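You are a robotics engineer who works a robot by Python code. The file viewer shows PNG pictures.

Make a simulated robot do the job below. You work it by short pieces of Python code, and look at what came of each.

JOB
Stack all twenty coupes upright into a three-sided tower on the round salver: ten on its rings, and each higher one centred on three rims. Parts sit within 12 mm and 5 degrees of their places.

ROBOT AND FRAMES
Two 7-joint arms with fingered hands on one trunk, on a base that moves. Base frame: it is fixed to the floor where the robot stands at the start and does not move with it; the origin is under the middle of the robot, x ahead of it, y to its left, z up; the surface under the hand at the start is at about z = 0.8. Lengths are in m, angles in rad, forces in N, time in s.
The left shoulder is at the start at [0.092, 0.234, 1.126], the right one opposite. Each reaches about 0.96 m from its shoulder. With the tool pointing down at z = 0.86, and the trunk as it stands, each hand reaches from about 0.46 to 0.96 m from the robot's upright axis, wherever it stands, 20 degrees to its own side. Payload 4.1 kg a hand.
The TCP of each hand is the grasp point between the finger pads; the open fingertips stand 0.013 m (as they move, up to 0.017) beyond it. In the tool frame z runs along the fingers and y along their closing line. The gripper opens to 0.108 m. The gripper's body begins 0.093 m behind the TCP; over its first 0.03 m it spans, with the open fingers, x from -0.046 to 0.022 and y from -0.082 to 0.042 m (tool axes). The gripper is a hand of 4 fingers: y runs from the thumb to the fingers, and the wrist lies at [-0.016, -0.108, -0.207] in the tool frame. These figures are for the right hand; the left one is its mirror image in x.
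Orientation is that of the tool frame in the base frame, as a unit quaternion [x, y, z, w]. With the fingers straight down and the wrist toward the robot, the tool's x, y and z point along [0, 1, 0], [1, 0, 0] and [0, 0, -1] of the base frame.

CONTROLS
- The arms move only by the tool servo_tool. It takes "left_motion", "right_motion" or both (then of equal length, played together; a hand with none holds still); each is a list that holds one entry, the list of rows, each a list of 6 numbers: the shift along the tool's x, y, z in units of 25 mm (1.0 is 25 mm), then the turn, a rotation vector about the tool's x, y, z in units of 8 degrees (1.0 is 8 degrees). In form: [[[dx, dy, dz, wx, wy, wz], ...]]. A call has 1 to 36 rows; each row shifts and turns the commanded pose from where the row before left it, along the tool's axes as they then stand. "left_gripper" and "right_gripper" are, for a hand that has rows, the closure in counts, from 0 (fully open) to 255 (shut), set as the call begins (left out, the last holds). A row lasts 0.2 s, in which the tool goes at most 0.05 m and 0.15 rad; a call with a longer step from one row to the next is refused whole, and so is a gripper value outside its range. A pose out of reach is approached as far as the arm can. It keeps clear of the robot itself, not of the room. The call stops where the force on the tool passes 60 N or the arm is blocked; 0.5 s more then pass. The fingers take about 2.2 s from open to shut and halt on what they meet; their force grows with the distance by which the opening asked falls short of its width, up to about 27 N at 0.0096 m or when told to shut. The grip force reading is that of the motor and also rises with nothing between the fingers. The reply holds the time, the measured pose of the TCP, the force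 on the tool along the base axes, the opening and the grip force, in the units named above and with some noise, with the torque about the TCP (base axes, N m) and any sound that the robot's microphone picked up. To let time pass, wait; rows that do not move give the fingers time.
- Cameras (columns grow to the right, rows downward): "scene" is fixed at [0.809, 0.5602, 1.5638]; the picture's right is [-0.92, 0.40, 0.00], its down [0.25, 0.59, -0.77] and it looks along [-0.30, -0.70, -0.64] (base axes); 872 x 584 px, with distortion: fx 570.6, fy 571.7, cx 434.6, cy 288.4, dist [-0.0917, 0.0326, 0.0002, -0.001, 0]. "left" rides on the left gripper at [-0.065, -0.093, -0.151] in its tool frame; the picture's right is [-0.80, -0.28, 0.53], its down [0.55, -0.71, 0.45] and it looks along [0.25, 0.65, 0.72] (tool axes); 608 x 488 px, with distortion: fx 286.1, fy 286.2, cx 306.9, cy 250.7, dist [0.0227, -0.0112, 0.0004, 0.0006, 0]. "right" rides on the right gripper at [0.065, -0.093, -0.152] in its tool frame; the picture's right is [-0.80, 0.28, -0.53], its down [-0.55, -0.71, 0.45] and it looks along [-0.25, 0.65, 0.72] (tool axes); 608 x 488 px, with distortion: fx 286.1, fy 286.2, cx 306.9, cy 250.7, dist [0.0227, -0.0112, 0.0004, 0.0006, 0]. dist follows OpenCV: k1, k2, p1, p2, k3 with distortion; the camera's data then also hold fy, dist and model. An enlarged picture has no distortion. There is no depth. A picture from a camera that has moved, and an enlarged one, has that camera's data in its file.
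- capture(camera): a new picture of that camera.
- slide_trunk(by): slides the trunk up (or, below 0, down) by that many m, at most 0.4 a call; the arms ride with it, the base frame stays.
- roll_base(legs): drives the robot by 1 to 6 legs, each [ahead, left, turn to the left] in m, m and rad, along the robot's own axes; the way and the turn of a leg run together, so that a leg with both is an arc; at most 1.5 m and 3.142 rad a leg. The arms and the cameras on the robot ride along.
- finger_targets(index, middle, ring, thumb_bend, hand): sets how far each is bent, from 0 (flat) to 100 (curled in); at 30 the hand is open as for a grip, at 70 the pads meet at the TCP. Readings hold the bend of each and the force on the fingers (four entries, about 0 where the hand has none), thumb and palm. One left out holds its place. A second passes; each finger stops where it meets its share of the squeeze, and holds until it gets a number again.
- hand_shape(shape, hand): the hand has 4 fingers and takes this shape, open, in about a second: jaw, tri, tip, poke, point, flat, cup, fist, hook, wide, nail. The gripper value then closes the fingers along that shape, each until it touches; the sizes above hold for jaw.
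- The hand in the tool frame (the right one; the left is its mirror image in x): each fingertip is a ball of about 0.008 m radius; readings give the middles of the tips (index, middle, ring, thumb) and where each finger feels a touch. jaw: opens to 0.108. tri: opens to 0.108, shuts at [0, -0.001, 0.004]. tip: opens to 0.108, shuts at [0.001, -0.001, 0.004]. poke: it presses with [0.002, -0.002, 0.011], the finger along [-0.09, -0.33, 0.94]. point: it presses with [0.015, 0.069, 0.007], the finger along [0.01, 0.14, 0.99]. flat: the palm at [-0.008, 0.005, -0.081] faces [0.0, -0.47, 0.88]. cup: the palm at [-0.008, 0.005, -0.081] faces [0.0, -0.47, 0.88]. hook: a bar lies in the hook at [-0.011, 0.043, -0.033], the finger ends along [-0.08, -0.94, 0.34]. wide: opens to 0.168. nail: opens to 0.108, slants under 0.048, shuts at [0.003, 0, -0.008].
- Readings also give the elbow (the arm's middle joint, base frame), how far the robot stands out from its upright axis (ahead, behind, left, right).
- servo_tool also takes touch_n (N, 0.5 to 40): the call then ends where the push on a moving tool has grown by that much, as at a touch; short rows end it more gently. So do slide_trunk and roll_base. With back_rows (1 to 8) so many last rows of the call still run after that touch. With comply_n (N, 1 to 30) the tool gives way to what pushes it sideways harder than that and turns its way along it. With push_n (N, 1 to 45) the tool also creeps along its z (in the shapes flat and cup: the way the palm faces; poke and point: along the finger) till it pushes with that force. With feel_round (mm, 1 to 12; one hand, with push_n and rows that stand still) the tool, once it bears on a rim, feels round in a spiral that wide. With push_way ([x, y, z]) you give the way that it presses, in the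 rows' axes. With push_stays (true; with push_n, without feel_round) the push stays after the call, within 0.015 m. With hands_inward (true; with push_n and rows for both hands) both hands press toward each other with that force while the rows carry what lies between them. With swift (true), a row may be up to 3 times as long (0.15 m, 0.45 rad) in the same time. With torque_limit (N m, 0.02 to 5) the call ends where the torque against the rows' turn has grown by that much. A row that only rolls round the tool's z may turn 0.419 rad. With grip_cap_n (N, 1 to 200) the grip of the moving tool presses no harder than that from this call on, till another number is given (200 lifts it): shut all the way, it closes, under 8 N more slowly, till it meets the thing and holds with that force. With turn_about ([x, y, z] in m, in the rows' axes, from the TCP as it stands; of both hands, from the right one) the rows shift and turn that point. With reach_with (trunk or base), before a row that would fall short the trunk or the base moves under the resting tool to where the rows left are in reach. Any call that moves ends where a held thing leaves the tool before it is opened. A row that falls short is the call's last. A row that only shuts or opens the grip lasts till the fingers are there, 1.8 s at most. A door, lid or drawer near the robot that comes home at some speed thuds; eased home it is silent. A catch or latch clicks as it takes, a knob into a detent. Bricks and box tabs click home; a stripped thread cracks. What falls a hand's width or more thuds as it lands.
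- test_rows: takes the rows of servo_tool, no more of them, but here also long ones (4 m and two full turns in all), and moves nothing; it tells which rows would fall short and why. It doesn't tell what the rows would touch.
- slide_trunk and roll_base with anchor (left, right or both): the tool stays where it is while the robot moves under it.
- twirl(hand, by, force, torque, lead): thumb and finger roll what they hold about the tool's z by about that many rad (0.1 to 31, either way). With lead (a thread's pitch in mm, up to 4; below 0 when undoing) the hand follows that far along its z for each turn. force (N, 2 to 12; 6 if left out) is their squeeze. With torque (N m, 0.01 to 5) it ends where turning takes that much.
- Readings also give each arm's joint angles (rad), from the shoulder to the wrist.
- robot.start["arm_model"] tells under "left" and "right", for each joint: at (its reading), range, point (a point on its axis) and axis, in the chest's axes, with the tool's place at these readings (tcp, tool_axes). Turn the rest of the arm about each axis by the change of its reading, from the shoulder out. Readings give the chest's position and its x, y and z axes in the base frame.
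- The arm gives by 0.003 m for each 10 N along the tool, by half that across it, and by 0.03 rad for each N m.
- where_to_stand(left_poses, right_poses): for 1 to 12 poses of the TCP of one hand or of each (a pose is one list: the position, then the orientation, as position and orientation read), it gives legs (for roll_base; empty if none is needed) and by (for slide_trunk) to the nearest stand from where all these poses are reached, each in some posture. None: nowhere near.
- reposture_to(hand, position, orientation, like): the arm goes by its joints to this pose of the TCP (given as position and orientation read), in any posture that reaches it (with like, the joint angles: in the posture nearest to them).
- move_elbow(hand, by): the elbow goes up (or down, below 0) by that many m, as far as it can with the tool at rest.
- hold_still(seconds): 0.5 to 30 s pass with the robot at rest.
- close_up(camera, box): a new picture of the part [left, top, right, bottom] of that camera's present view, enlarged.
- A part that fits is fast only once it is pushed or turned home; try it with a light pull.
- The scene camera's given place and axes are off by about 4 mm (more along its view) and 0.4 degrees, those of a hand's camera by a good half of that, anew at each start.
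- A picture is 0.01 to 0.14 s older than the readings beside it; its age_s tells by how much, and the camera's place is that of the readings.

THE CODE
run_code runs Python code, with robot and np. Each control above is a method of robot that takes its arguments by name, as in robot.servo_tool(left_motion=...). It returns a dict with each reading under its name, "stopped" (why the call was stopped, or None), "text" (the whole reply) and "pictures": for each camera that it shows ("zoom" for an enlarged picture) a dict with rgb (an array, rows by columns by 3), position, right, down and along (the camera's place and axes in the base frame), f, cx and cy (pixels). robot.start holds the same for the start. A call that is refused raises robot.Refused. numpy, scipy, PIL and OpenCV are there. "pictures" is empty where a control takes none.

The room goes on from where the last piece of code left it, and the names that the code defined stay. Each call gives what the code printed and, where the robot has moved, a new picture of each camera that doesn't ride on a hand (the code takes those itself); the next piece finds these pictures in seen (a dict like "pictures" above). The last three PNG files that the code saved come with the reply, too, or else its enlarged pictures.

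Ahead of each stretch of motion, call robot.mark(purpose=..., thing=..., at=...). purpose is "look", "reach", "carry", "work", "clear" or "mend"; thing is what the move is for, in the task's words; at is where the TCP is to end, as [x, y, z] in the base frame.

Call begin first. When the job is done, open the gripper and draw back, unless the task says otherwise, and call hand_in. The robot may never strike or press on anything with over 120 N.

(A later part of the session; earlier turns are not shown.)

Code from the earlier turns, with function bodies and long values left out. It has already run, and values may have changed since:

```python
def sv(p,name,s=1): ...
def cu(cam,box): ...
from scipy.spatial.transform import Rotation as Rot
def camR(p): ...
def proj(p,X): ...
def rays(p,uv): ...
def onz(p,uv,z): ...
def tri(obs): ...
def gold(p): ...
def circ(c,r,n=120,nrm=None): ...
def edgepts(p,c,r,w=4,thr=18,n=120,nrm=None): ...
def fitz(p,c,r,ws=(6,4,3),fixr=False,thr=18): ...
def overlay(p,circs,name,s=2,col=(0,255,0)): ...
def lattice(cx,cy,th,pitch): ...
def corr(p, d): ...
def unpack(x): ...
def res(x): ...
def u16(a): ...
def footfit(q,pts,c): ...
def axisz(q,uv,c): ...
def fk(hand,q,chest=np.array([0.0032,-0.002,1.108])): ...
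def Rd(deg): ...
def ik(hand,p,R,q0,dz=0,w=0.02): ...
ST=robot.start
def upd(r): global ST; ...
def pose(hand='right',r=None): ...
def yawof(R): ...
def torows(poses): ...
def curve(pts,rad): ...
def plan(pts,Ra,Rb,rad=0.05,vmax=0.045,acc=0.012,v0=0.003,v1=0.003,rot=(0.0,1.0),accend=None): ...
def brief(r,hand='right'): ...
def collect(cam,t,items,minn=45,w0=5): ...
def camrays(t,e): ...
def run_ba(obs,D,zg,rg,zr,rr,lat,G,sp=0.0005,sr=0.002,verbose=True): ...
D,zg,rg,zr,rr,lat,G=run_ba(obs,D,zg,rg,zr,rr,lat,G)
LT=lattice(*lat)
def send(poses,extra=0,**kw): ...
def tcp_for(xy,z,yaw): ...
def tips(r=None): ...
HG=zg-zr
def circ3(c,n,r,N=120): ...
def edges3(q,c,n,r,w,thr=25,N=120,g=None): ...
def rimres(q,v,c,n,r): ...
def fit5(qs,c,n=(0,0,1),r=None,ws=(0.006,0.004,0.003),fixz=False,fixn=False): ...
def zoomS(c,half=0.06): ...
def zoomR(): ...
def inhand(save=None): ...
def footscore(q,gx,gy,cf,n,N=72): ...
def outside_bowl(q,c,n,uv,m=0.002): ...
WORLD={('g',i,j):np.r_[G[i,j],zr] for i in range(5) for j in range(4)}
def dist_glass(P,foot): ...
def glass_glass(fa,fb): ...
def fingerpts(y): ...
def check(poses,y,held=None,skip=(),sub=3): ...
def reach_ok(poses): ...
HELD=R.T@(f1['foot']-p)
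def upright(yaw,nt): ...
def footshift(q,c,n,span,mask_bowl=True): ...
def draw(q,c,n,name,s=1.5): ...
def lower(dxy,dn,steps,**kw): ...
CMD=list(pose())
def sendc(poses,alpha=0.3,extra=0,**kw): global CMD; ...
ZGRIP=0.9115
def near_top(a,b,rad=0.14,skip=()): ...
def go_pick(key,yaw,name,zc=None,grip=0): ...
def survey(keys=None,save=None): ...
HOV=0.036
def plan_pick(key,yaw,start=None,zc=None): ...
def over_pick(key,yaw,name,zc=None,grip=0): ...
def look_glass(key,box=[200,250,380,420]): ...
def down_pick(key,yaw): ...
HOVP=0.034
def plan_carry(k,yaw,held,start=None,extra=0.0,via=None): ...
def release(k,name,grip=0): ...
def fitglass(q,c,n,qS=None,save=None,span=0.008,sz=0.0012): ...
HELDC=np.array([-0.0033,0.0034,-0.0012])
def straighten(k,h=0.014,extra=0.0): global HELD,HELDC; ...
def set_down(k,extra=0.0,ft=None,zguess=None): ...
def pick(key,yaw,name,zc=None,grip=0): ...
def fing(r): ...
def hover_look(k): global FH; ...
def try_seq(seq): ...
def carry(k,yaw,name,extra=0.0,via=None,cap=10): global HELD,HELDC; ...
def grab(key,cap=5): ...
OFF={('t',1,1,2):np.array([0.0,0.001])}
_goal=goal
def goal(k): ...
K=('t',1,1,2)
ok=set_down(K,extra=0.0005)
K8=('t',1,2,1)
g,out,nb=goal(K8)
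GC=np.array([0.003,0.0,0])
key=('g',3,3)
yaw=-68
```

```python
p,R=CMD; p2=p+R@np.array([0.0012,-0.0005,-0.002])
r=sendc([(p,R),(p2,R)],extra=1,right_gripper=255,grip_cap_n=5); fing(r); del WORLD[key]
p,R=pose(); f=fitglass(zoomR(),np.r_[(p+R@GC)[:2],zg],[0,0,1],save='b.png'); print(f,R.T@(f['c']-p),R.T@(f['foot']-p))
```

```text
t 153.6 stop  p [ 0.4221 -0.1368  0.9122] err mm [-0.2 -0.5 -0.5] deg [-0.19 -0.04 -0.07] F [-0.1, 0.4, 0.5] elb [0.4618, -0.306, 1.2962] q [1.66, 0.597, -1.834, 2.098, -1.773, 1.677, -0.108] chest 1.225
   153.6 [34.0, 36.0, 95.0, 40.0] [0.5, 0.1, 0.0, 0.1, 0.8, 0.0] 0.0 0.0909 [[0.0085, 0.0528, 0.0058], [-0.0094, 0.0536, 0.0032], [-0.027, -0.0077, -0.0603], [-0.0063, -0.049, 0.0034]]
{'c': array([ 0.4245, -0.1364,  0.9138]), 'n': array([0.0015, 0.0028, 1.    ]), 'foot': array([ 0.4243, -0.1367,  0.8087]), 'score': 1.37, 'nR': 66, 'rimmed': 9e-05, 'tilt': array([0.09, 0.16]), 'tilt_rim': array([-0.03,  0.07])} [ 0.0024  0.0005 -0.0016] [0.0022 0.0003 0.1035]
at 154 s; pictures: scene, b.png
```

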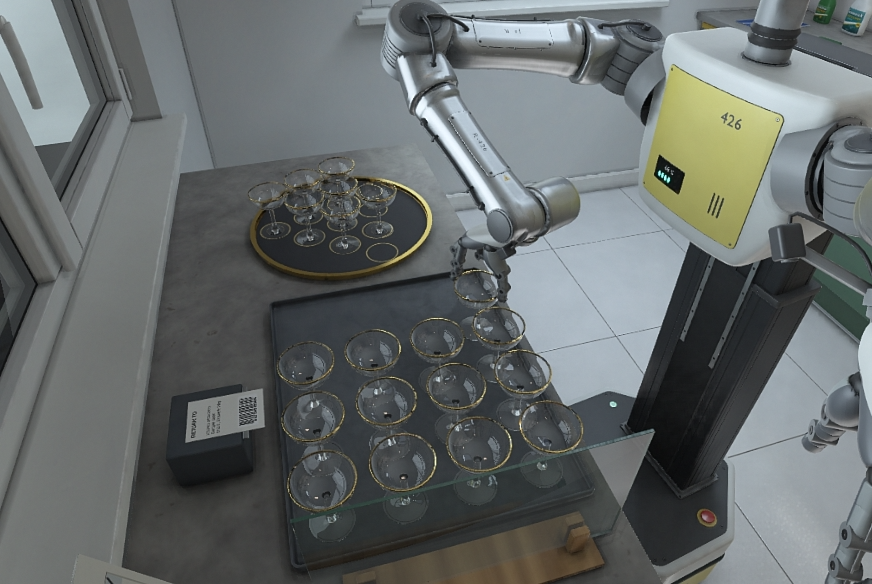

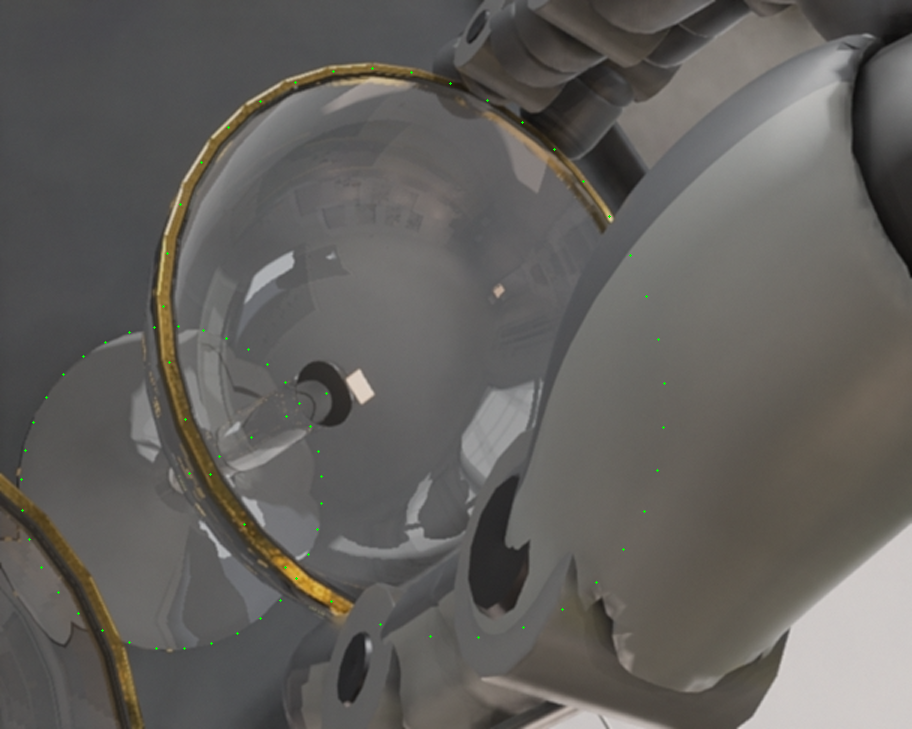

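```python
r=upd(robot.servo_tool(right_motion=[[[0.]*6]],right_gripper=255,grip_cap_n=9)); fing(r)
p,R=pose(); f=fitglass(zoomR(),np.r_[(p+R@GC)[:2],zg],[0,0,1],save='b.png'); print(f,R.T@(f['c']-p),R.T@(f['foot']-p))
```

```text
154.3 [33.0, 38.0, 97.0, 41.0] [3.2, 3.8, 0.0, 0.0, 6.2, 0.1] 8.8 0.0869 [[0.0092, 0.0551, 0.0057], [-0.0084, 0.0517, 0.0045], [-0.0275, -0.0085, -0.0626], [-0.0049, -0.044, 0.0032]]
{'c': array([ 0.4266, -0.1391,  0.914 ]), 'n': array([0.0004, 0.003 , 1.    ]), 'foot': array([ 0.4266, -0.1394,  0.8088]), 'score': 1.65, 'nR': 62, 'rimmed': 7e-05, 'tilt': array([0.02, 0.17]), 'tilt_rim': array([0.02, 0.17])} [ 0.0033  0.0038 -0.0018] [0.0032 0.0036 0.1034]
at 154 s; pictures: scene, b.png
```

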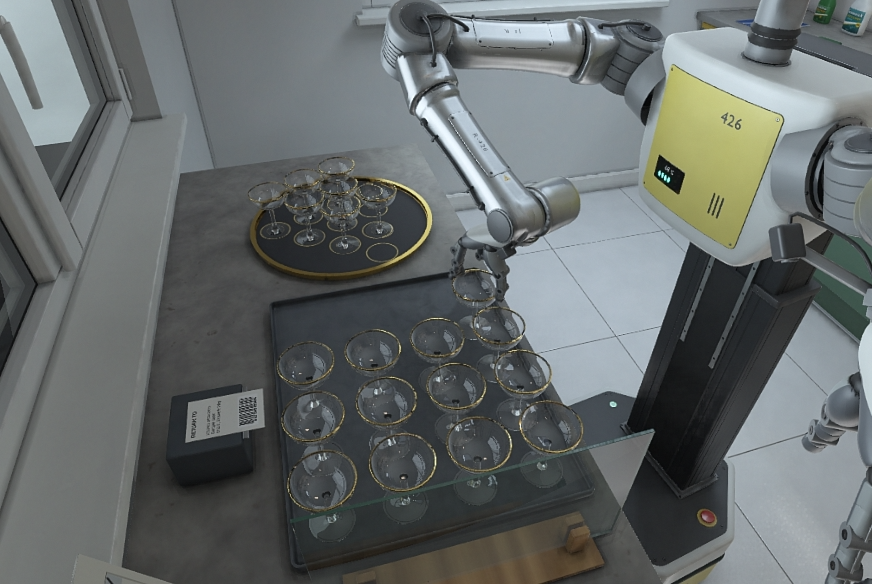

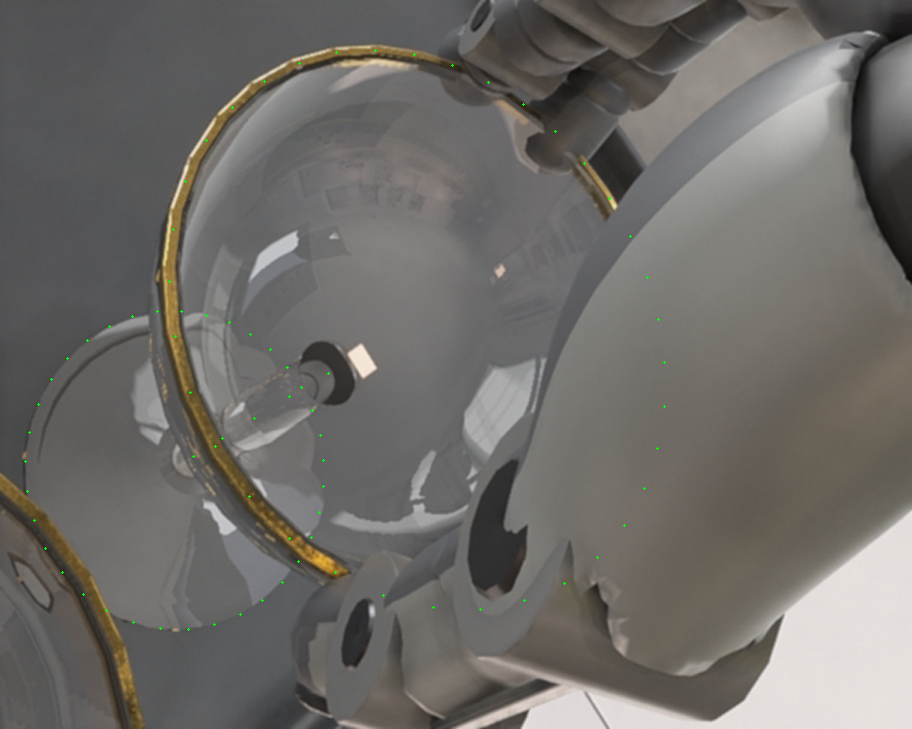

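```python
def carry(k,yaw,name,extra=0.0,via=None,cap=10):
    global HELD,HELDC
    p,R=pose(); tp=np.array(ST['right_fingertips']); yc=(0.5*(tp[0,1]+tp[1,1])+tp[3,1])/2+0.001
    f=fitglass(zoomR(),np.r_[(p+R@np.array([GC[0],yc,0]))[:2],zg],[0,0,1],span=0.004); HELD=R.T@(f['foot']-p); HELDC=R.T@(f['c']-p); print('  held',HELD,'tilt',f['tilt'])
    assert np.linalg.norm(HELD-[GC[0],0.002,0.103])<0.007
    pl,info=plan_carry(k,yaw,HELD,extra=extra,via=via); print('carry',k,'rows',len(pl)-1,info)
    fm=min(ST['right_finger forces'][4],sum(ST['right_finger forces'][:2]))
    pl=[pl[0]]*(3 if fm<2 else 2 if fm<4 else 0)+pl
    assert len(pl)<=37 and reach_ok(pl)
    robot.mark(purpose='carry',thing=name,at=(pl[-1][0]-[0,0,HOVP]).tolist())
    r=sendc(pl,right_gripper=255,grip_cap_n=cap); assert not r['stopped']
    return hover_look(k)
K=K8; f=carry(K,-78,'eighth coupe',extra=0.004,via=(0.385,-0.57),cap=9); fing(ST)
```

```text
held [0.0032 0.0037 0.1034] tilt [0.02 0.18]
carry ('t', 1, 2, 1) rows 22 ((0.0499, ('t', 1, 1, 2), 9), (0.0268, ('t', 1, 1, 2), 10), np.float64(0.973), np.float64(0.04000000000000005))
  t 159.9 stop  p [ 0.4574 -0.6158  0.9456] err mm [-0.   1.1 -0.8] deg [0.1  0.13 0.17] F [0.6, 0.3, -1.2] elb [0.1619, -0.5961, 1.3559] q [1.677, 1.754, -2.133, 1.827, -2.072, 1.164, -1.204] chest 1.2293
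  hover: rim in tool [ 0.0048  0.0064 -0.0011] foot in tool [0.0027 0.0047 0.104 ] tilt [ 1.43 -0.81] [ 0.53 -0.32] score 1.45 0.00013 foot-goal mm [-7.2 -1.9 32.6] [1.5, 6.0, 0.1, 0.1, 7.0, 0.0]
   159.9 [35.0, 39.0, 100.0, 44.0] [1.5, 6.0, 0.1, 0.1, 7.0, 0.0] 9.0 0.0814 [[0.0099, 0.0535, 0.005], [-0.0085, 0.05, 0.0038], [-0.0275, -0.0044, -0.0712], [-0.0049, -0.044, 0.0032]]
at 160 s; pictures: scene, hover.png
```

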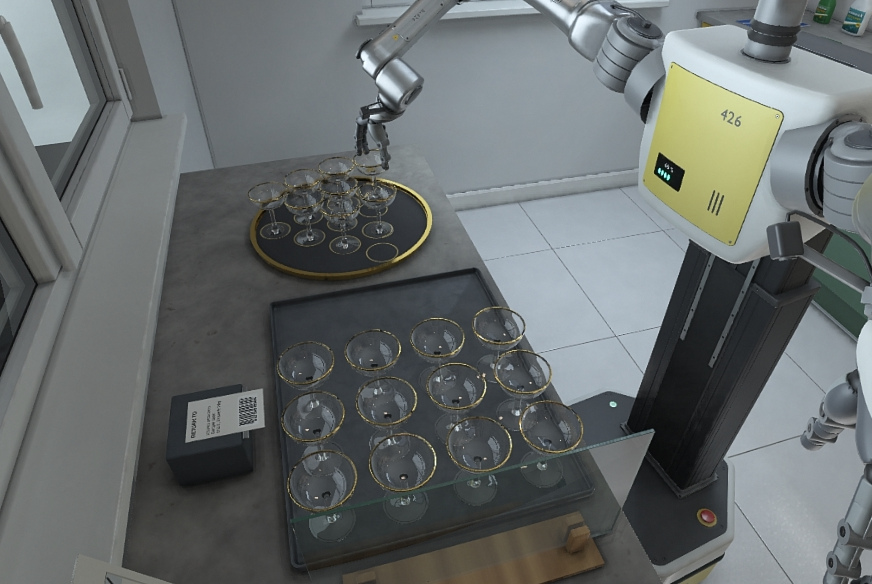

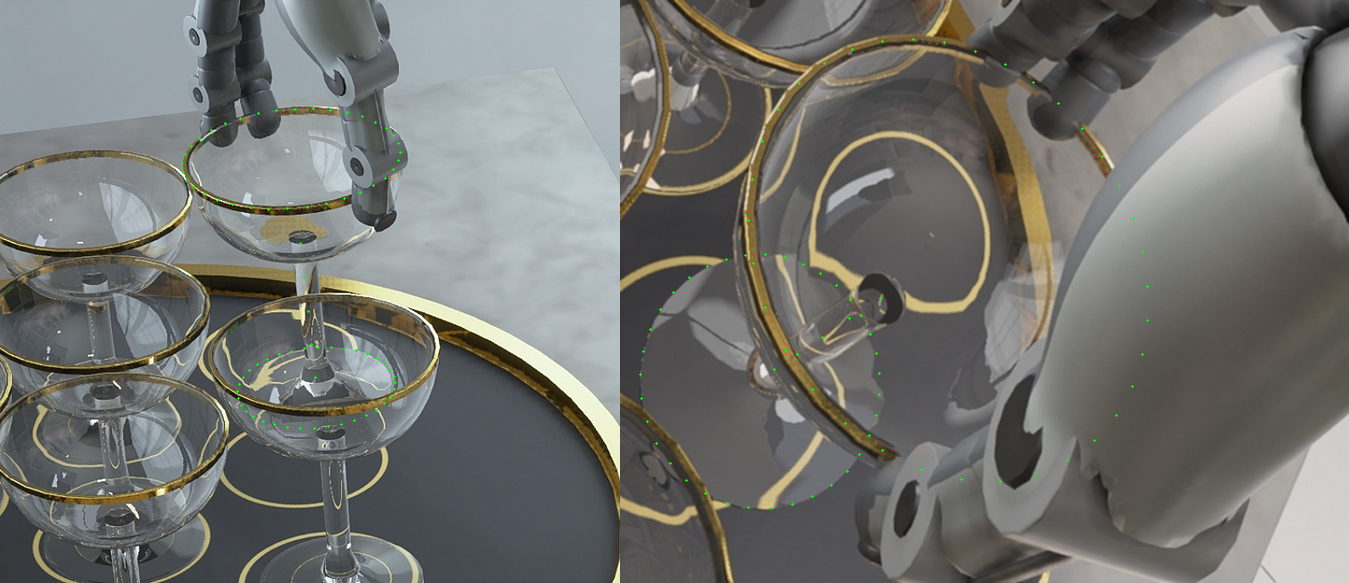

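```python
g,out,nb=goal(K); ex=0.003
R=Rot.from_rotvec(np.cross(CMD[1]@FH['nt'],[0,0,1.])*0.8).as_matrix()@CMD[1]; p=g+np.r_[out*ex,0]-R@FH['ft']
for nm,T in (('held',np.array(ST['right_fingertips'])[[0,1,3]]),('open',np.array([[0.0099,0.0575,0.005],[-0.009,0.058,0.004],[-0.0066,-0.0575,0.002]]))):
    F=p+T@R.T; print(nm,[round(min(np.linalg.norm(F[i,:2]-v[:2]) for v in nb)-0.0525,4) for i in range(3)])
ok=set_down(K,extra=ex); fing(ST)
```

```text
held [np.float64(0.0053), np.float64(0.0235), np.float64(0.0075)]
open [np.float64(0.0036), np.float64(0.0211), np.float64(0.0019)]
  clear ((0.0048, ('t', 1, 1, 2), 5), (0.0055, ('t', 1, 2, 0), 7)) expect z 0.9134
  t 162.7 stop stopped in row 11 (right hand): the force on the tool changed by as mu p [ 0.4627 -0.6131  0.9118] err mm [3.1 0.5 4.9] deg [-0.03  0.05  0.01] F [-0.3, 0.8, 1.1] elb [0.1894, -0.5942, 1.3419] q [1.574, 1.695, -2.105, 1.817, -2.129, 1.115, -1.096] chest 1.2278
  down: rim-goal mm [2.9 0.4] [60] 49 [1.0, 5.8, 0.1, 0.0, 6.7, 0.0] z-expect mm -1.6
  ok True
   162.7 [34.0, 39.0, 100.0, 43.0] [1.0, 5.8, 0.1, 0.0, 6.7, 0.0] 8.6 0.083 [[0.0099, 0.0558, 0.0061], [-0.0085, 0.05, 0.0038], [-0.0275, -0.0044, -0.0712], [-0.0049, -0.044, 0.0032]]
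at 163 s; pictures: scene, down.png
```

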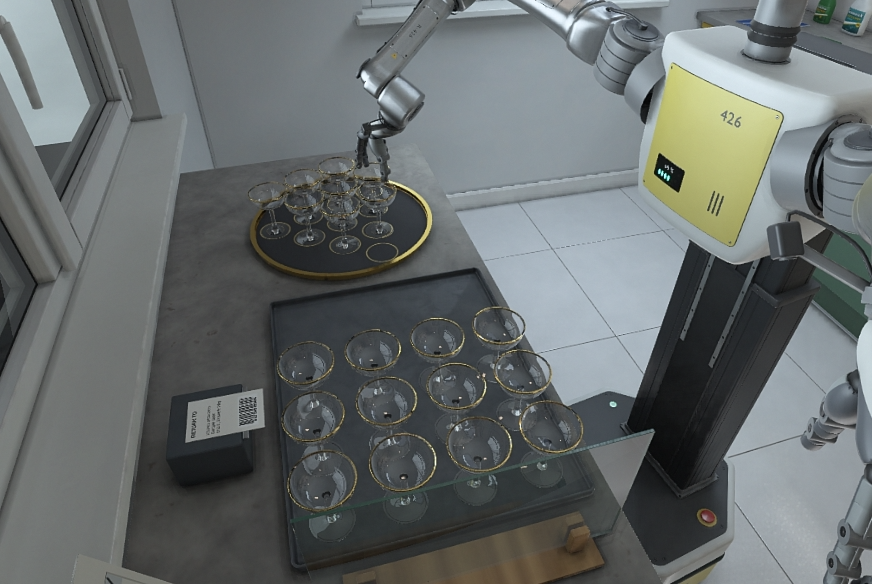

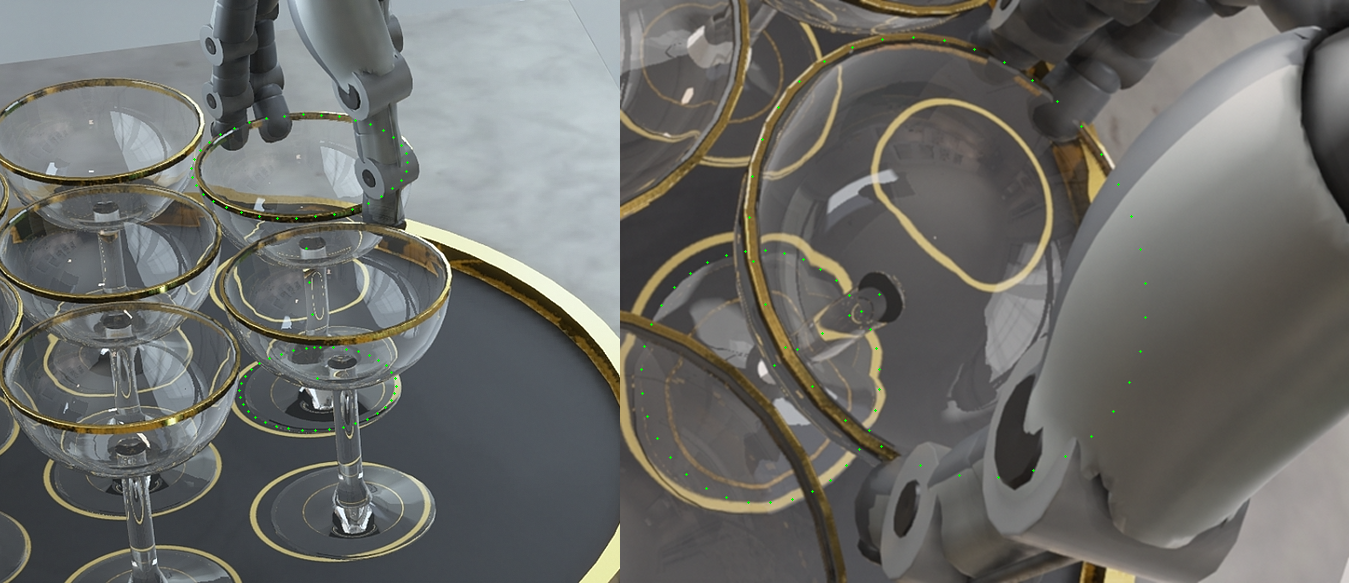

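```python
p,R=pose(); own=np.r_[(p+R@np.array([0.0042,0.006,0]))[:2],zr]; print(own,LT[2,1],[np.linalg.norm(own[:2]-v[:2]) for v in nb])
def clr(sh,y):
    T=np.array([[0.0099,y,0.005],[-0.009,y+0.0005,0.004],[-0.0064,-y,0.002]])+np.r_[sh,0]; F=p+T@R.T
    return np.array([min(np.linalg.norm(F[i,:2]-v[:2]) for v in nb)-0.0525 for i in range(3)])*1000,(np.linalg.norm(F[:,:2]-own[:2],axis=1)-0.0525)*1000
F=tips()[[0,1,3]]; print('now',[round(min(np.linalg.norm(F[i,:2]-v[:2]) for v in nb)-0.0525,4) for i in range(3)])
for sh in ((0,0),(-0.002,0.003),(-0.003,0.005),(-0.005,0.005),(-0.008,0.005),(-0.012,0.005)):
    for y in (0.052,0.0555): print(sh,y,*[a.round(1) for a in clr(sh,y)])
sv(cu('right',[280,200,400,300]),'a.png',1.3); sv(cu('right',[220,340,340,440]),'b.png',1.3)
```

```text
[ 0.4681 -0.6181  0.8091] [ 0.4699 -0.6176] [np.float64(0.0925079652076023), np.float64(0.09186391673505467), np.float64(0.0938231854995513)]
now [np.float64(0.0014), np.float64(0.0206), np.float64(0.0052)]
(0, 0) 0.052 [ 3.3 20.   1.7] [-6.1 -4.1  6.4]
(0, 0) 0.0555 [ 1.6 18.7 -0.1] [-2.6 -0.8  9.9]
(-0.002, 0.003) 0.052 [ 3.6 20.8  5. ] [-3.3 -0.7  3.9]
(-0.002, 0.003) 0.0555 [ 2.1 19.7  3.2] [0.2 2.7 7.3]
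(-0.003, 0.005) 0.052 [ 3.6 21.1  7. ] [-1.4  1.5  2.2]
(-0.003, 0.005) 0.0555 [ 2.3 20.1  5.1] [2.1 4.9 5.6]
(-0.005, 0.005) 0.052 [ 5.4 23.   8.7] [-1.4  2.2  2.7]
(-0.005, 0.005) 0.0555 [ 4.1 22.   6.8] [2.1 5.5 6.1]
(-0.008, 0.005) 0.052 [ 8.2 25.8 11.2] [-1.4  3.2  3.6]
(-0.008, 0.005) 0.0555 [ 6.9 24.9  9.4] [2.1 6.5 6.9]
(-0.012, 0.005) 0.052 [11.9 29.7 14.6] [-1.1  4.9  5.1]
(-0.012, 0.005) 0.0555 [10.7 28.8 12.9] [2.4 8.  8.3]
at 163 s; pictures: a.png, b.png
```

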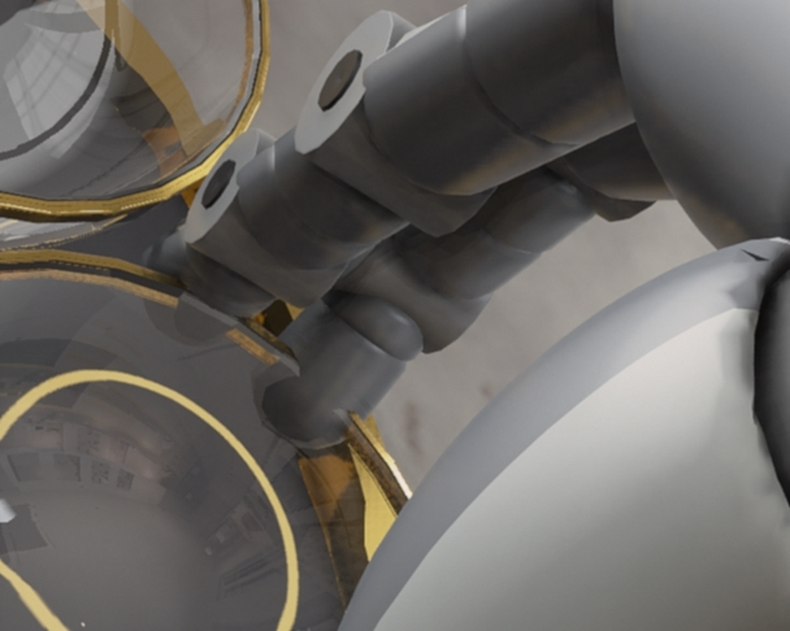

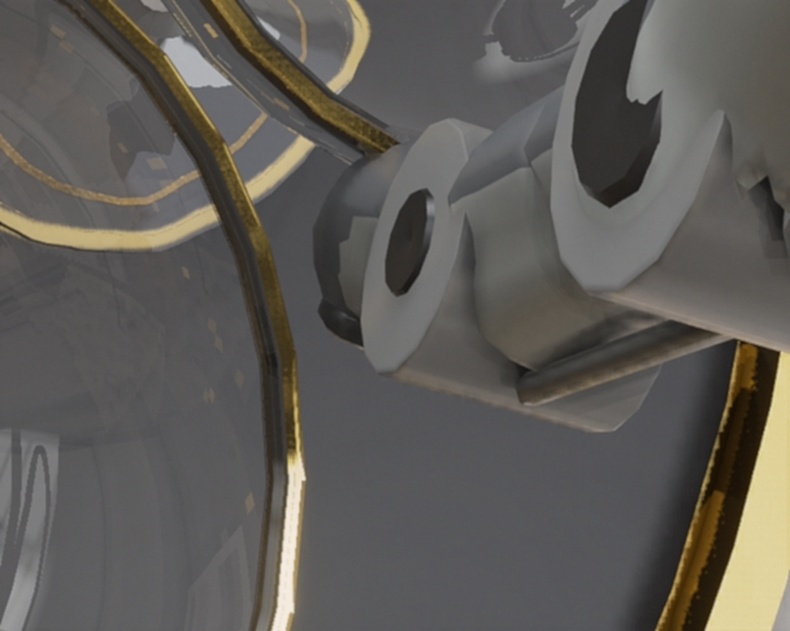

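```python
p,R=CMD; offs=[(0,0),(-0.0004,0.0007),(-0.002,0.003),(-0.004,0.005),(-0.006,0.0058)]
pl=[(p+R@np.r_[o,0],R) for o in offs]
robot.mark(purpose='clear',thing='eighth coupe',at=pl[-1][0].tolist())
r=sendc(pl,alpha=0.6,right_gripper=28); fing(r)
p,R=pose(); q=zoomR(); f=fit5([q],own+[0,0,HG],fixn=True,fixz=True,ws=(0.005,0.003,0.0025)); print(f,R.T@(f['c']-p))
WORLD[K]=np.r_[f['c'][:2],zr]; survey(); sv(q,'a.png',1.3); sv(zoomS(own+[0,0,0.06],0.1),'b.png',1.4)
```

```text
t 164.8 stop  p [ 0.4555 -0.6224  0.9129] err mm [-0.4 -2.   1.1] deg [0.32 0.07 0.01] F [-0.5, 0.4, 1.0] elb [0.1771, -0.5966, 1.3462] q [1.569, 1.714, -2.107, 1.815, -2.131, 1.103, -1.114] chest 1.2278
   164.8 [34.0, 34.0, 95.0, 34.0] [0.1, 0.0, 0.1, 0.1, 0.1, 0.0] 0.0 0.1001 [[0.0093, 0.0531, 0.0053], [-0.0097, 0.0561, 0.0041], [-0.0263, -0.0071, -0.0604], [-0.0062, -0.0559, 0.0029]]
{'c': array([ 0.4656, -0.6176,  0.9142]), 'n': array([-0.,  0.,  1.]), 'N': [70], 'inl': 48, 'med': 0.0003046095622908952, 'tilt': array([-0.,  0.])} [ 0.0109 -0.0026 -0.0012]
('t', 1, 0, 1) (array([ 0.6428, -0.5616,  0.9142]), array([-0.3,  0.2]), [94], 46)
('t', 1, 1, 0) (array([ 0.6249, -0.6505,  0.9142]), array([0.6, 0.4]), [90], 27)
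('t', 1, 1, 1) (array([ 0.5557, -0.5901,  0.9142]), array([-0.5, -0.1]), [89], 69)
('t', 1, 2, 0) (array([ 0.535 , -0.6813,  0.9142]), array([-1.2, -1.6]), [91], 59)
('t', 1, 0, 0) (array([ 0.7126, -0.622 ,  0.9142]), array([-0.3,  0.2]), [91], 50)
('t', 1, 0, 2) (array([ 0.577 , -0.4983,  0.9142]), array([0.6, 0.5]), [93], 39)
('t', 1, 1, 2) (array([ 0.484 , -0.5259,  0.9142]), array([-0.4, -0.2]), [73], 39)
('t', 1, 2, 1) (array([ 0.4646, -0.6165,  0.9142]), array([-1.,  1.]), [53], 16)
at 165 s; pictures: scene, a.png, b.png
```

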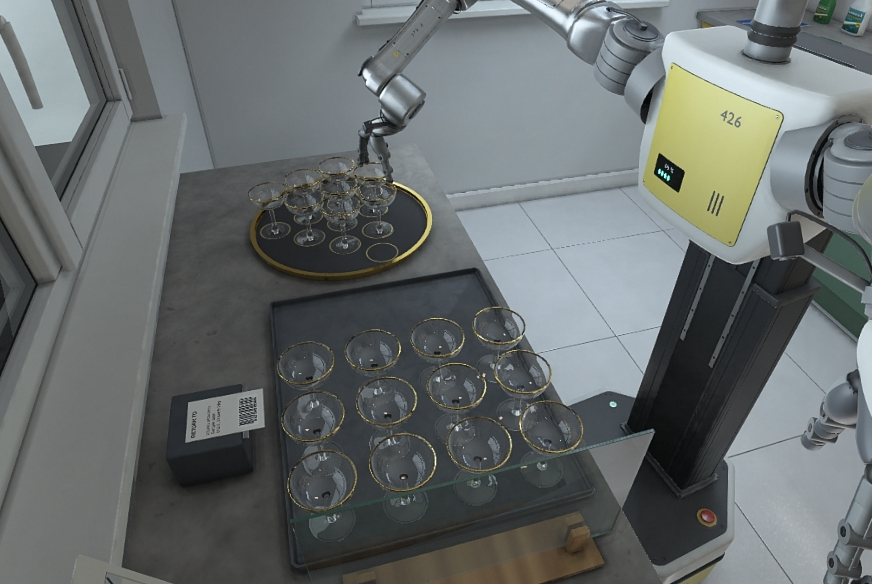

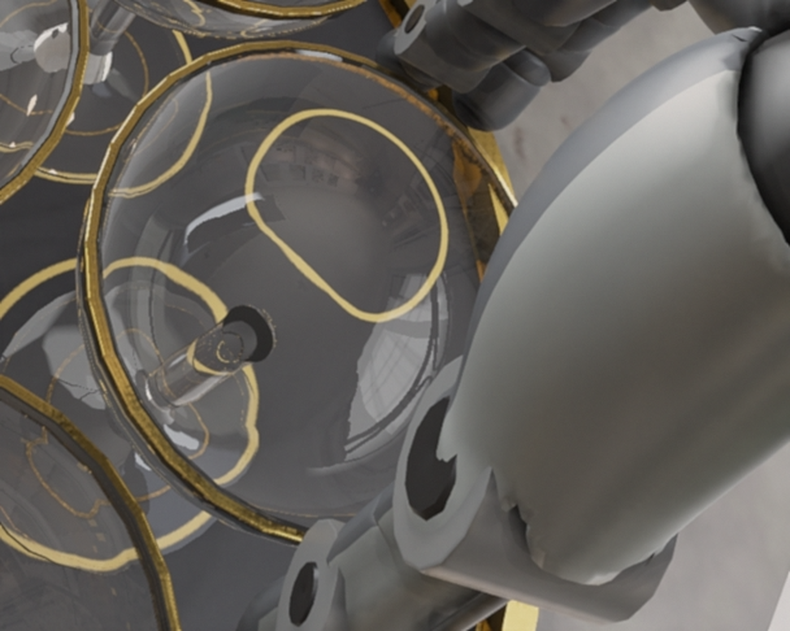

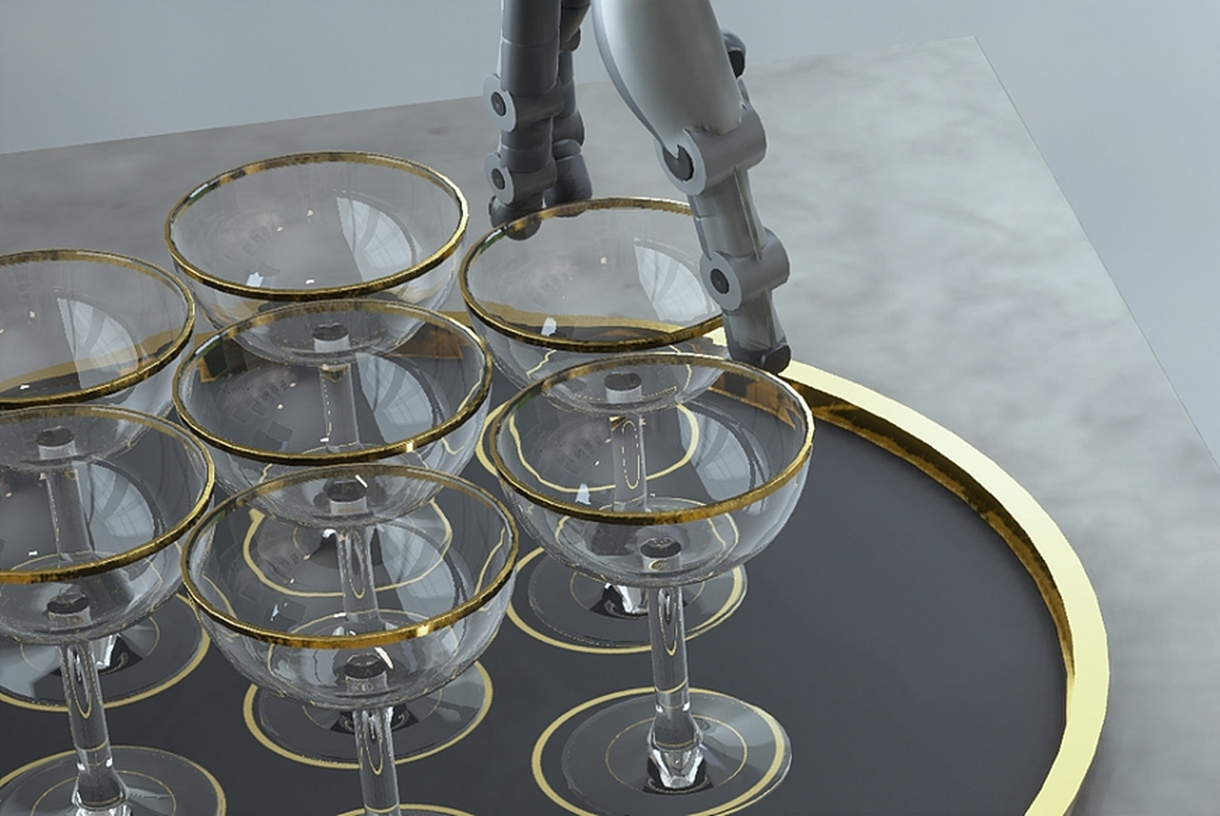

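```python
WORLD[K][:2]=[0.465,-0.6176]; WORLD['t',1,2,0][:2]=[0.5355,-0.680]; WORLD['t',1,1,1][:2]=[0.5559,-0.5901]; WORLD['t',1,1,0][:2]=[0.6245,-0.6512]; WORLD['t',1,1,2][:2]=[0.4841,-0.5259]
GC=np.array([-0.003,0.0,0])
LEAN=np.zeros(2)
def plan_pick(key,yaw,start=None,zc=None):
    p,R=start or CMD; tgt=tcp_for(WORLD[key][:2],ZGRIP+HOV,yaw)
    z1=zc or max(near_top(p,tgt),p[2])+0.065
    for z2 in np.arange(ZGRIP+0.075,z1+0.08,0.02):
        pl=plan([p,np.r_[p[:2]+LEAN,z1],np.r_[tgt[:2],z2],tgt],R,Rd(yaw),rad=[(z1-p[2]-0.028,0.08),(0.12,z2-tgt[2]-0.002)],rot=(0.07,0.93),acc=0.009,accend=0.005,vmax=0.042)
        hs=[k for k,(pp,_) in enumerate(pl) if np.linalg.norm(pp[:2]-p[:2])>0.01+np.linalg.norm(LEAN) and np.linalg.norm(pp[:2]-tgt[:2])>0.01]
        mid=check(pl[hs[0]:hs[-1]+1],0.062)[0]
        if mid[0]>0.028: break
    return pl,tgt,mid
def down_pick(key,yaw):
    f=look_glass(key); d=f['c'][:2]-WORLD[key][:2]; assert np.linalg.norm(d)<0.004
    p,R=CMD; tgt=tcp_for(WORLD[key][:2]+0.5*d,ZGRIP,yaw); n=int(np.ceil((p[2]-tgt[2])/0.005))
    rv=Rot.from_matrix(R.T@Rd(yaw)).as_rotvec()
    pl=[(np.r_[p[:2]+(tgt-p)[:2]*min(1,k/2),p[2]+(tgt-p)[2]*k/n],R@Rot.from_rotvec(rv*min(1,k/2)).as_matrix()) for k in range(n+1)]
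    end=check(pl,0.062,skip=(key,))[0]; assert end[0]>0.004,end
    r=sendc(pl,touch_n=2.5,right_gripper=0); assert not r['stopped'] and max(r['right_finger forces'])<0.5
    p,R=pose(); f=fitglass(zoomR(),WORLD[key]+[0,0,HG],[0,0,1],span=0.004)
    t=R.T@(f['c']-p); print('  glass in tool',t,'tilt',f['tilt'],'vs map',((f['c']-WORLD[key]-[0,0,HG])*1000).round(1),f['score'],f['nR'],'clear',end,r['right_opening'])
    return t
LEAN=out*0.018
over_pick(('g',2,0),-45,'ninth coupe',grip=28); LEAN=np.zeros(2)
t=down_pick(('g',2,0),-45); assert np.abs(t[:2]-GC[:2]).max()<0.0035
grab(('g',2,0)); sv(zoomR(),'b.png')
```

```text
pick ('g', 2, 0) rows 24 transit (0.046, ('g', 2, 1), 15)
  t 170.7 stop  p [ 0.7562 -0.0699  0.9473] err mm [ 1.1  2.4 -0.2] deg [-0.11 -0.04  0.18] F [0.1, 0.3, -0.5] elb [0.473, -0.2473, 1.2868] q [1.663, 0.447, -1.742, 1.031, -1.876, 1.346, -1.344] chest 1.2267
  seen vs map mm [2.8 0.5 0.9] [71] 71
  t 172.8 stop  p [ 0.7561 -0.071   0.9114] err mm [-0.4  1.  -0.1] deg [-0.15  0.06  0.18] F [-0.6, 0.2, 0.5] elb [0.4751, -0.2403, 1.2633] q [1.614, 0.412, -1.759, 0.993, -1.904, 1.307, -1.326] chest 1.2267
  glass in tool [-0.0041  0.0009 -0.0024] tilt [-0.18  0.07] vs map [ 0.9 -0.2 -0.4] 1.77 53 clear (0.0136, ('g', 2, 1), 6) 0.1045
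   174.5 [40.0, 38.0, 97.0, 41.0] [2.1, 2.1, 0.0, 0.0, 4.2, 0.1] 4.4 0.0807 [[0.0102, 0.0478, 0.0043], [-0.0097, 0.05, 0.0041], [-0.0273, -0.0076, -0.064], [-0.005, -0.0462, 0.0027]]
at 174 s; pictures: scene, b.png
```

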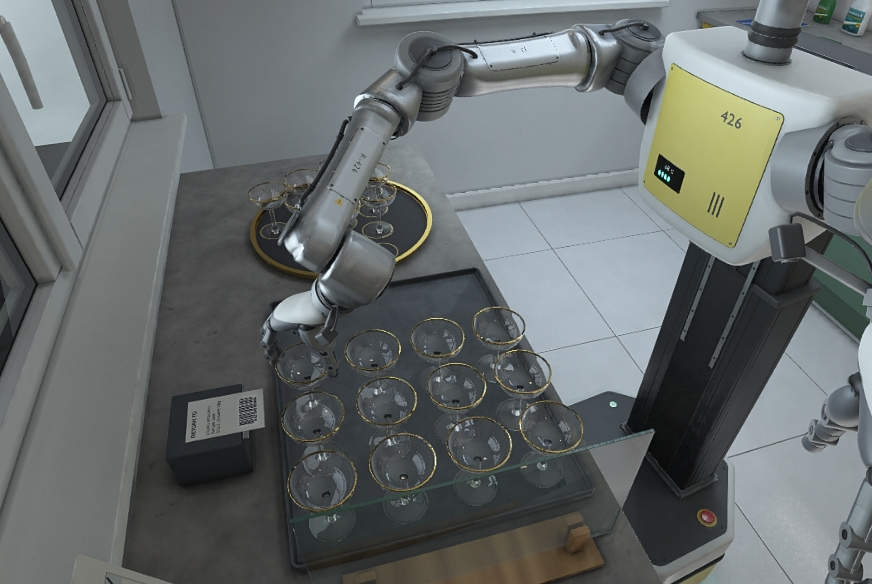

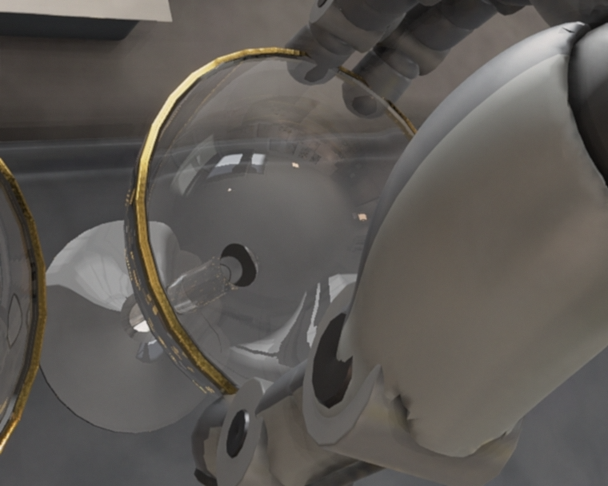

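```python
K=('t',1,3,0); print(goal(K)[0],LT[3,0]); f=carry(K,-45,'ninth coupe')
```

```text
[ 0.448  -0.7091  0.8091] [ 0.4508 -0.7074]
  held [-0.0027  0.0034  0.1024] tilt [-0.34 -0.21]
carry ('t', 1, 3, 0) rows 31 ((0.0539, ('t', 1, 2, 0), 22), (0.0272, ('t', 1, 2, 1), 19), np.float64(1.051), 0.09)
  t 181.9 stop  p [ 0.4454 -0.7066  0.9463] err mm [-0.1  0.5  0.9] deg [-0.17 -0.19 -0.23] F [-0.1, -0.8, -1.2] elb [0.0864, -0.6019, 1.3462] q [1.532, 1.955, -2.1, 1.623, -1.911, 0.572, -2.08] chest 1.2279
  hover: rim in tool [-0.0035  0.0022 -0.0021] foot in tool [0.0003 0.0024 0.103 ] tilt [-1.75 -1.2 ] [-0.7  -0.04] score 1.26 8e-05 foot-goal mm [-0.4  0.7 34.3] [4.4, 4.4, 0.0, 0.1, 8.2, 0.1]
at 182 s; pictures: scene, hover.png
```

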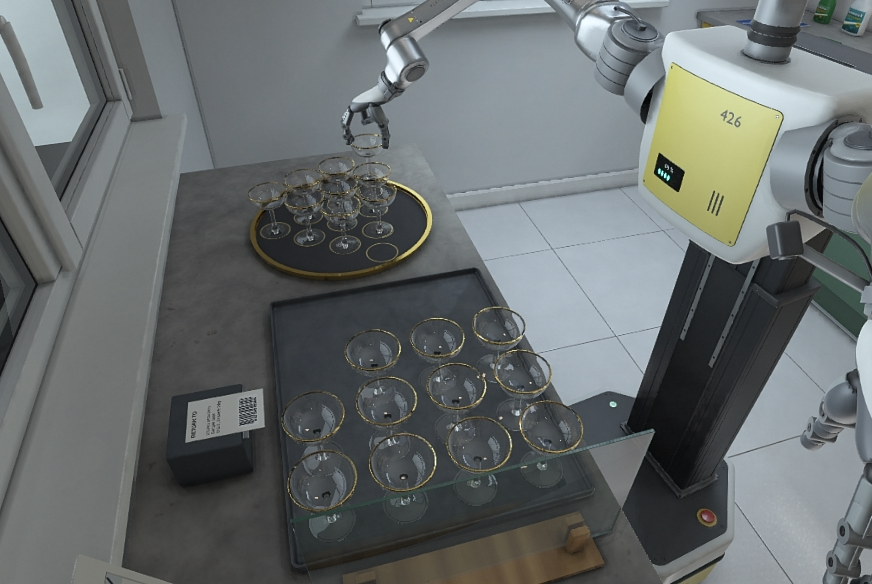

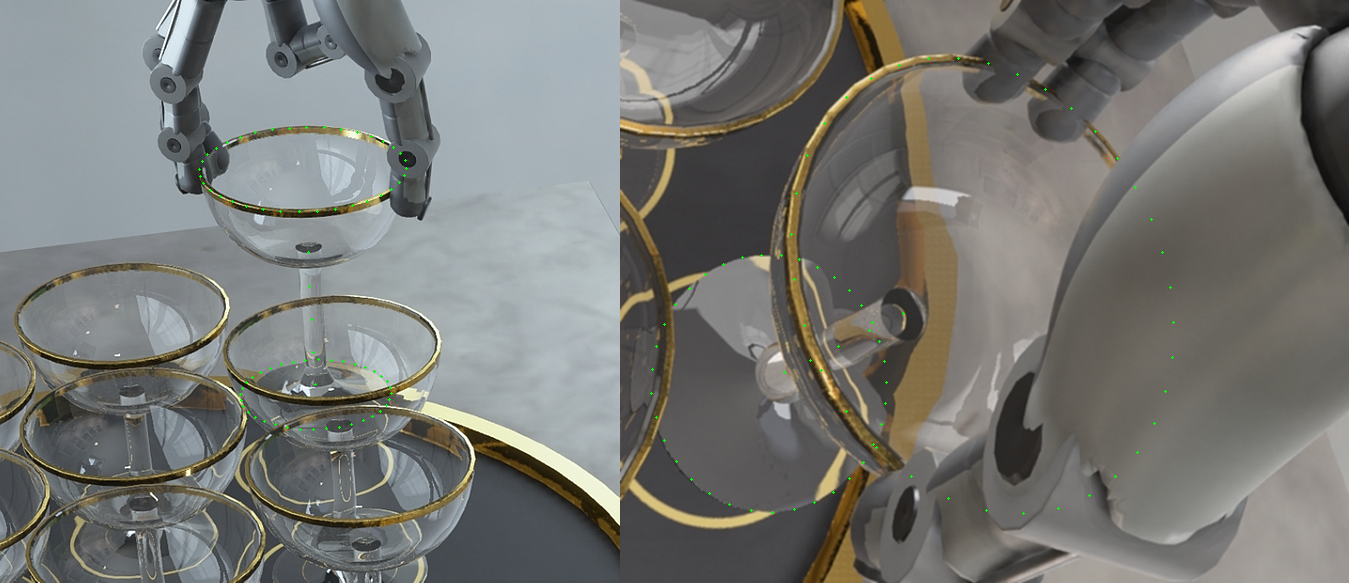

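```python
ok=set_down(K,extra=-0.0008)
if ok:
    release(K,'ninth coupe')
    g=goal(('t',1,0,3))[0]; print(g,LT[0,3])
    print(try_seq([(np.r_[CMD[0][:2],0.98],-45),(np.r_[G[2,1],0.97],-141),(np.r_[G[2,1],0.912],-141),(np.r_[G[2,1],0.99],-141),(np.r_[g[:2],0.95],-158),(np.r_[g[:2],0.91],-158)]))
    print(try_seq([(np.r_[CMD[0][:2],0.98],-45),(np.r_[G[2,1],0.97],-45),(np.r_[G[2,1],0.912],-45),(np.r_[G[2,1],0.99],-45),(np.r_[g[:2],0.95],10),(np.r_[g[:2],0.91],10)]))
```

```text
clear ((0.0167, ('t', 1, 2, 0), 5), (0.0033, ('t', 1, 2, 0), 7)) expect z 0.9125
  t 184.8 stop stopped in row 12 (right hand): the force on the tool changed by as mu p [ 0.4489 -0.7046  0.9107] err mm [0.  0.5 4.7] deg [-0.29  0.05  0.1 ] F [-0.1, -0.7, 0.7] elb [0.116, -0.6056, 1.342] q [1.473, 1.871, -2.121, 1.6, -2.005, 0.536, -1.948] chest 1.2279
  down: rim-goal mm [ 1.2 -1.4] [51] 43 [4.2, 4.4, 0.0, 0.0, 7.9, 0.1] z-expect mm -1.8
  ok True
  released t 186.4 0.1059 [0.1, 0.0, 0.0, 0.0, 0.1, 0.1] hand cam-goal [ 1.5 -2.5 -3.4] scene-goal [ 0.4 -1.1] in tool [-0.0044  0.0053  0.0002] nb dist [0.0919, 0.0947]
[ 0.5071 -0.4366  0.8091] [ 0.5079 -0.4379]
(16, 'every row is in reach')
(16, 'every row is in reach')
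at 186 s; pictures: scene, down.png
```

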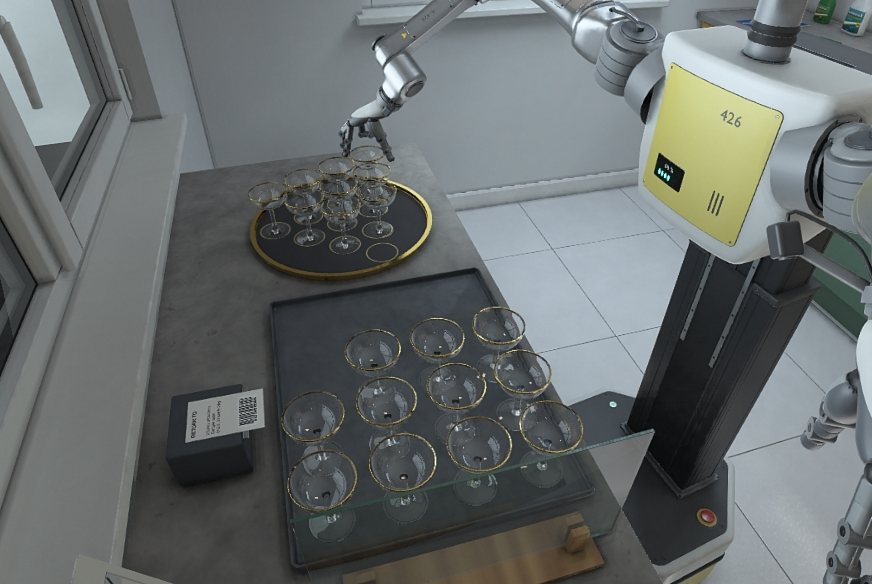

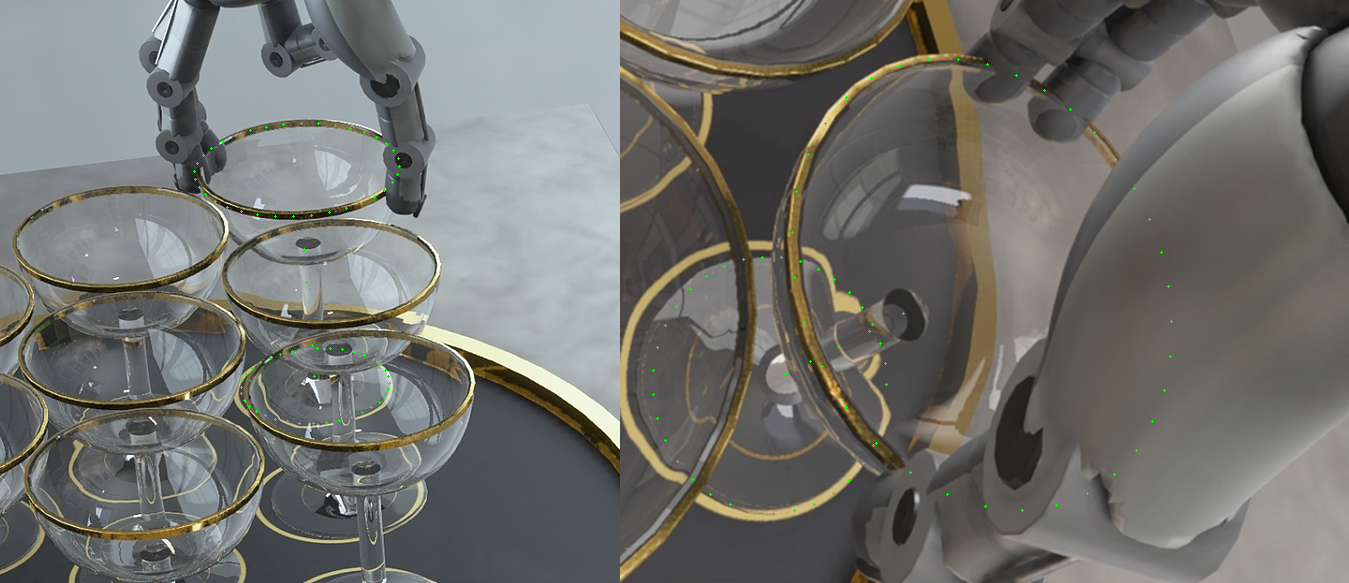

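```python
WORLD[K][:2]=[0.4485,-0.7098]
def release(k,name,grip=0):
    global LEAN
    p,R=pose(); robot.mark(purpose='clear',thing=name,at=(p+[0,0,0.04]).tolist())
    r=upd(robot.servo_tool(right_motion=[[[0.]*6]],right_gripper=grip))
    g,out,nb=goal(k); q=zoomR(); p,R=pose(); f=fit5([q],np.r_[(p+R@FH['ct'])[:2],g[2]+HG+0.0005],fixn=True,fixz=True,ws=(0.005,0.0035,0.0025))
    c=np.r_[f['c'][:2],g[2]+HG]; fs=fit5([zoomS(c)],c,fixz=True,fixn=True,ws=(0.004,0.003,0.0025))
    use=fs is not None and np.linalg.norm(f['c'][:2]-fs['c'][:2])<0.004
    WORLD[k]=np.r_[0.5*(f['c'][:2]+fs['c'][:2]) if use else f['c'][:2],g[2]]
    t=R.T@(f['c']-p); LEAN=(R@np.r_[0,t[1],0])[:2]*2
    print('  released t',r['time'],r['right_opening'],r['right_finger forces'],'hand cam-goal',((f['c']-g)[:2]*1000).round(1),'scene-goal',None if fs is None else ((fs['c']-g)[:2]*1000).round(1),'in tool',t,'nb dist',[round(float(np.linalg.norm(v[:2]-WORLD[k][:2])),4) for v in nb])
    assert max(r['right_finger forces'])<0.4
LEAN=(CMD[1]@np.r_[0,0.006,0])[:2]
pick(('g',2,1),-141,'tenth coupe')
K=('t',1,0,3); f=carry(K,-158,'tenth coupe')
```

```text
pick ('g', 2, 1) rows 25 transit (0.0446, ('t', 1, 2, 0), 0)
  t 192.5 stop  p [ 0.6502 -0.0614  0.9493] err mm [0.1 0.9 1.8] deg [ 0.05 -0.15 -0.08] F [0.0, 0.3, 0.3] elb [0.472, -0.1898, 1.2501] q [1.646, 0.269, -1.934, 0.639, -1.045, 1.885, -0.11] chest 1.2248
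  seen vs map mm [ 1.6 -1.2  0.1] [85] 82
  t 194.4 stop  p [ 0.6506 -0.0648  0.912 ] err mm [-0.3 -1.9  0.5] deg [ 0.    0.   -0.08] F [-0.2, -0.5, -0.3] elb [0.4717, -0.1834, 1.2272] q [1.59, 0.234, -1.948, 0.586, -1.065, 1.852, -0.131] chest 1.2248
  glass in tool [-0.0039  0.0002 -0.0023] tilt [0.18 0.37] vs map [-0.2 -1.9  0.1] 2.12 59 clear (0.0192, ('g', 2, 2), 6) 0.1059
   195.9 [39.0, 39.0, 96.0, 39.0] [1.3, 2.2, 0.0, 0.1, 3.6, 0.0] 5.1 0.0854 [[0.0099, 0.0496, 0.0047], [-0.01, 0.0487, 0.0045], [-0.0268, -0.0075, -0.0612], [-0.0047, -0.0478, 0.0032]]
  held [-0.0038  0.0019  0.1031] tilt [0.   0.29]
carry ('t', 1, 0, 3) rows 19 ((0.0437, ('g', 2, 2), 0), (0.0305, ('g', 2, 2), 0), np.float64(0.972), np.float64(0.03999999999999994))
  t 201.4 stop  p [ 0.5096 -0.4362  0.9479] err mm [0.2 0.4 1.7] deg [0.13 0.19 0.17] F [0.3, -0.2, -0.9] elb [0.3482, -0.5124, 1.3224] q [1.581, 1.22, -2.026, 1.436, -1.211, 1.648, -0.037] chest 1.2288
  hover: rim in tool [-0.0023  0.0004 -0.0016] foot in tool [0.0008 0.0006 0.1035] tilt [-0.37  1.49] [-0.16  0.68] score 1.29 0.00012 foot-goal mm [ 1.9 -0.3 35.3] [4.1, 4.8, 0.0, 0.0, 8.8, 0.0]
at 201 s; pictures: scene, hover.png
```

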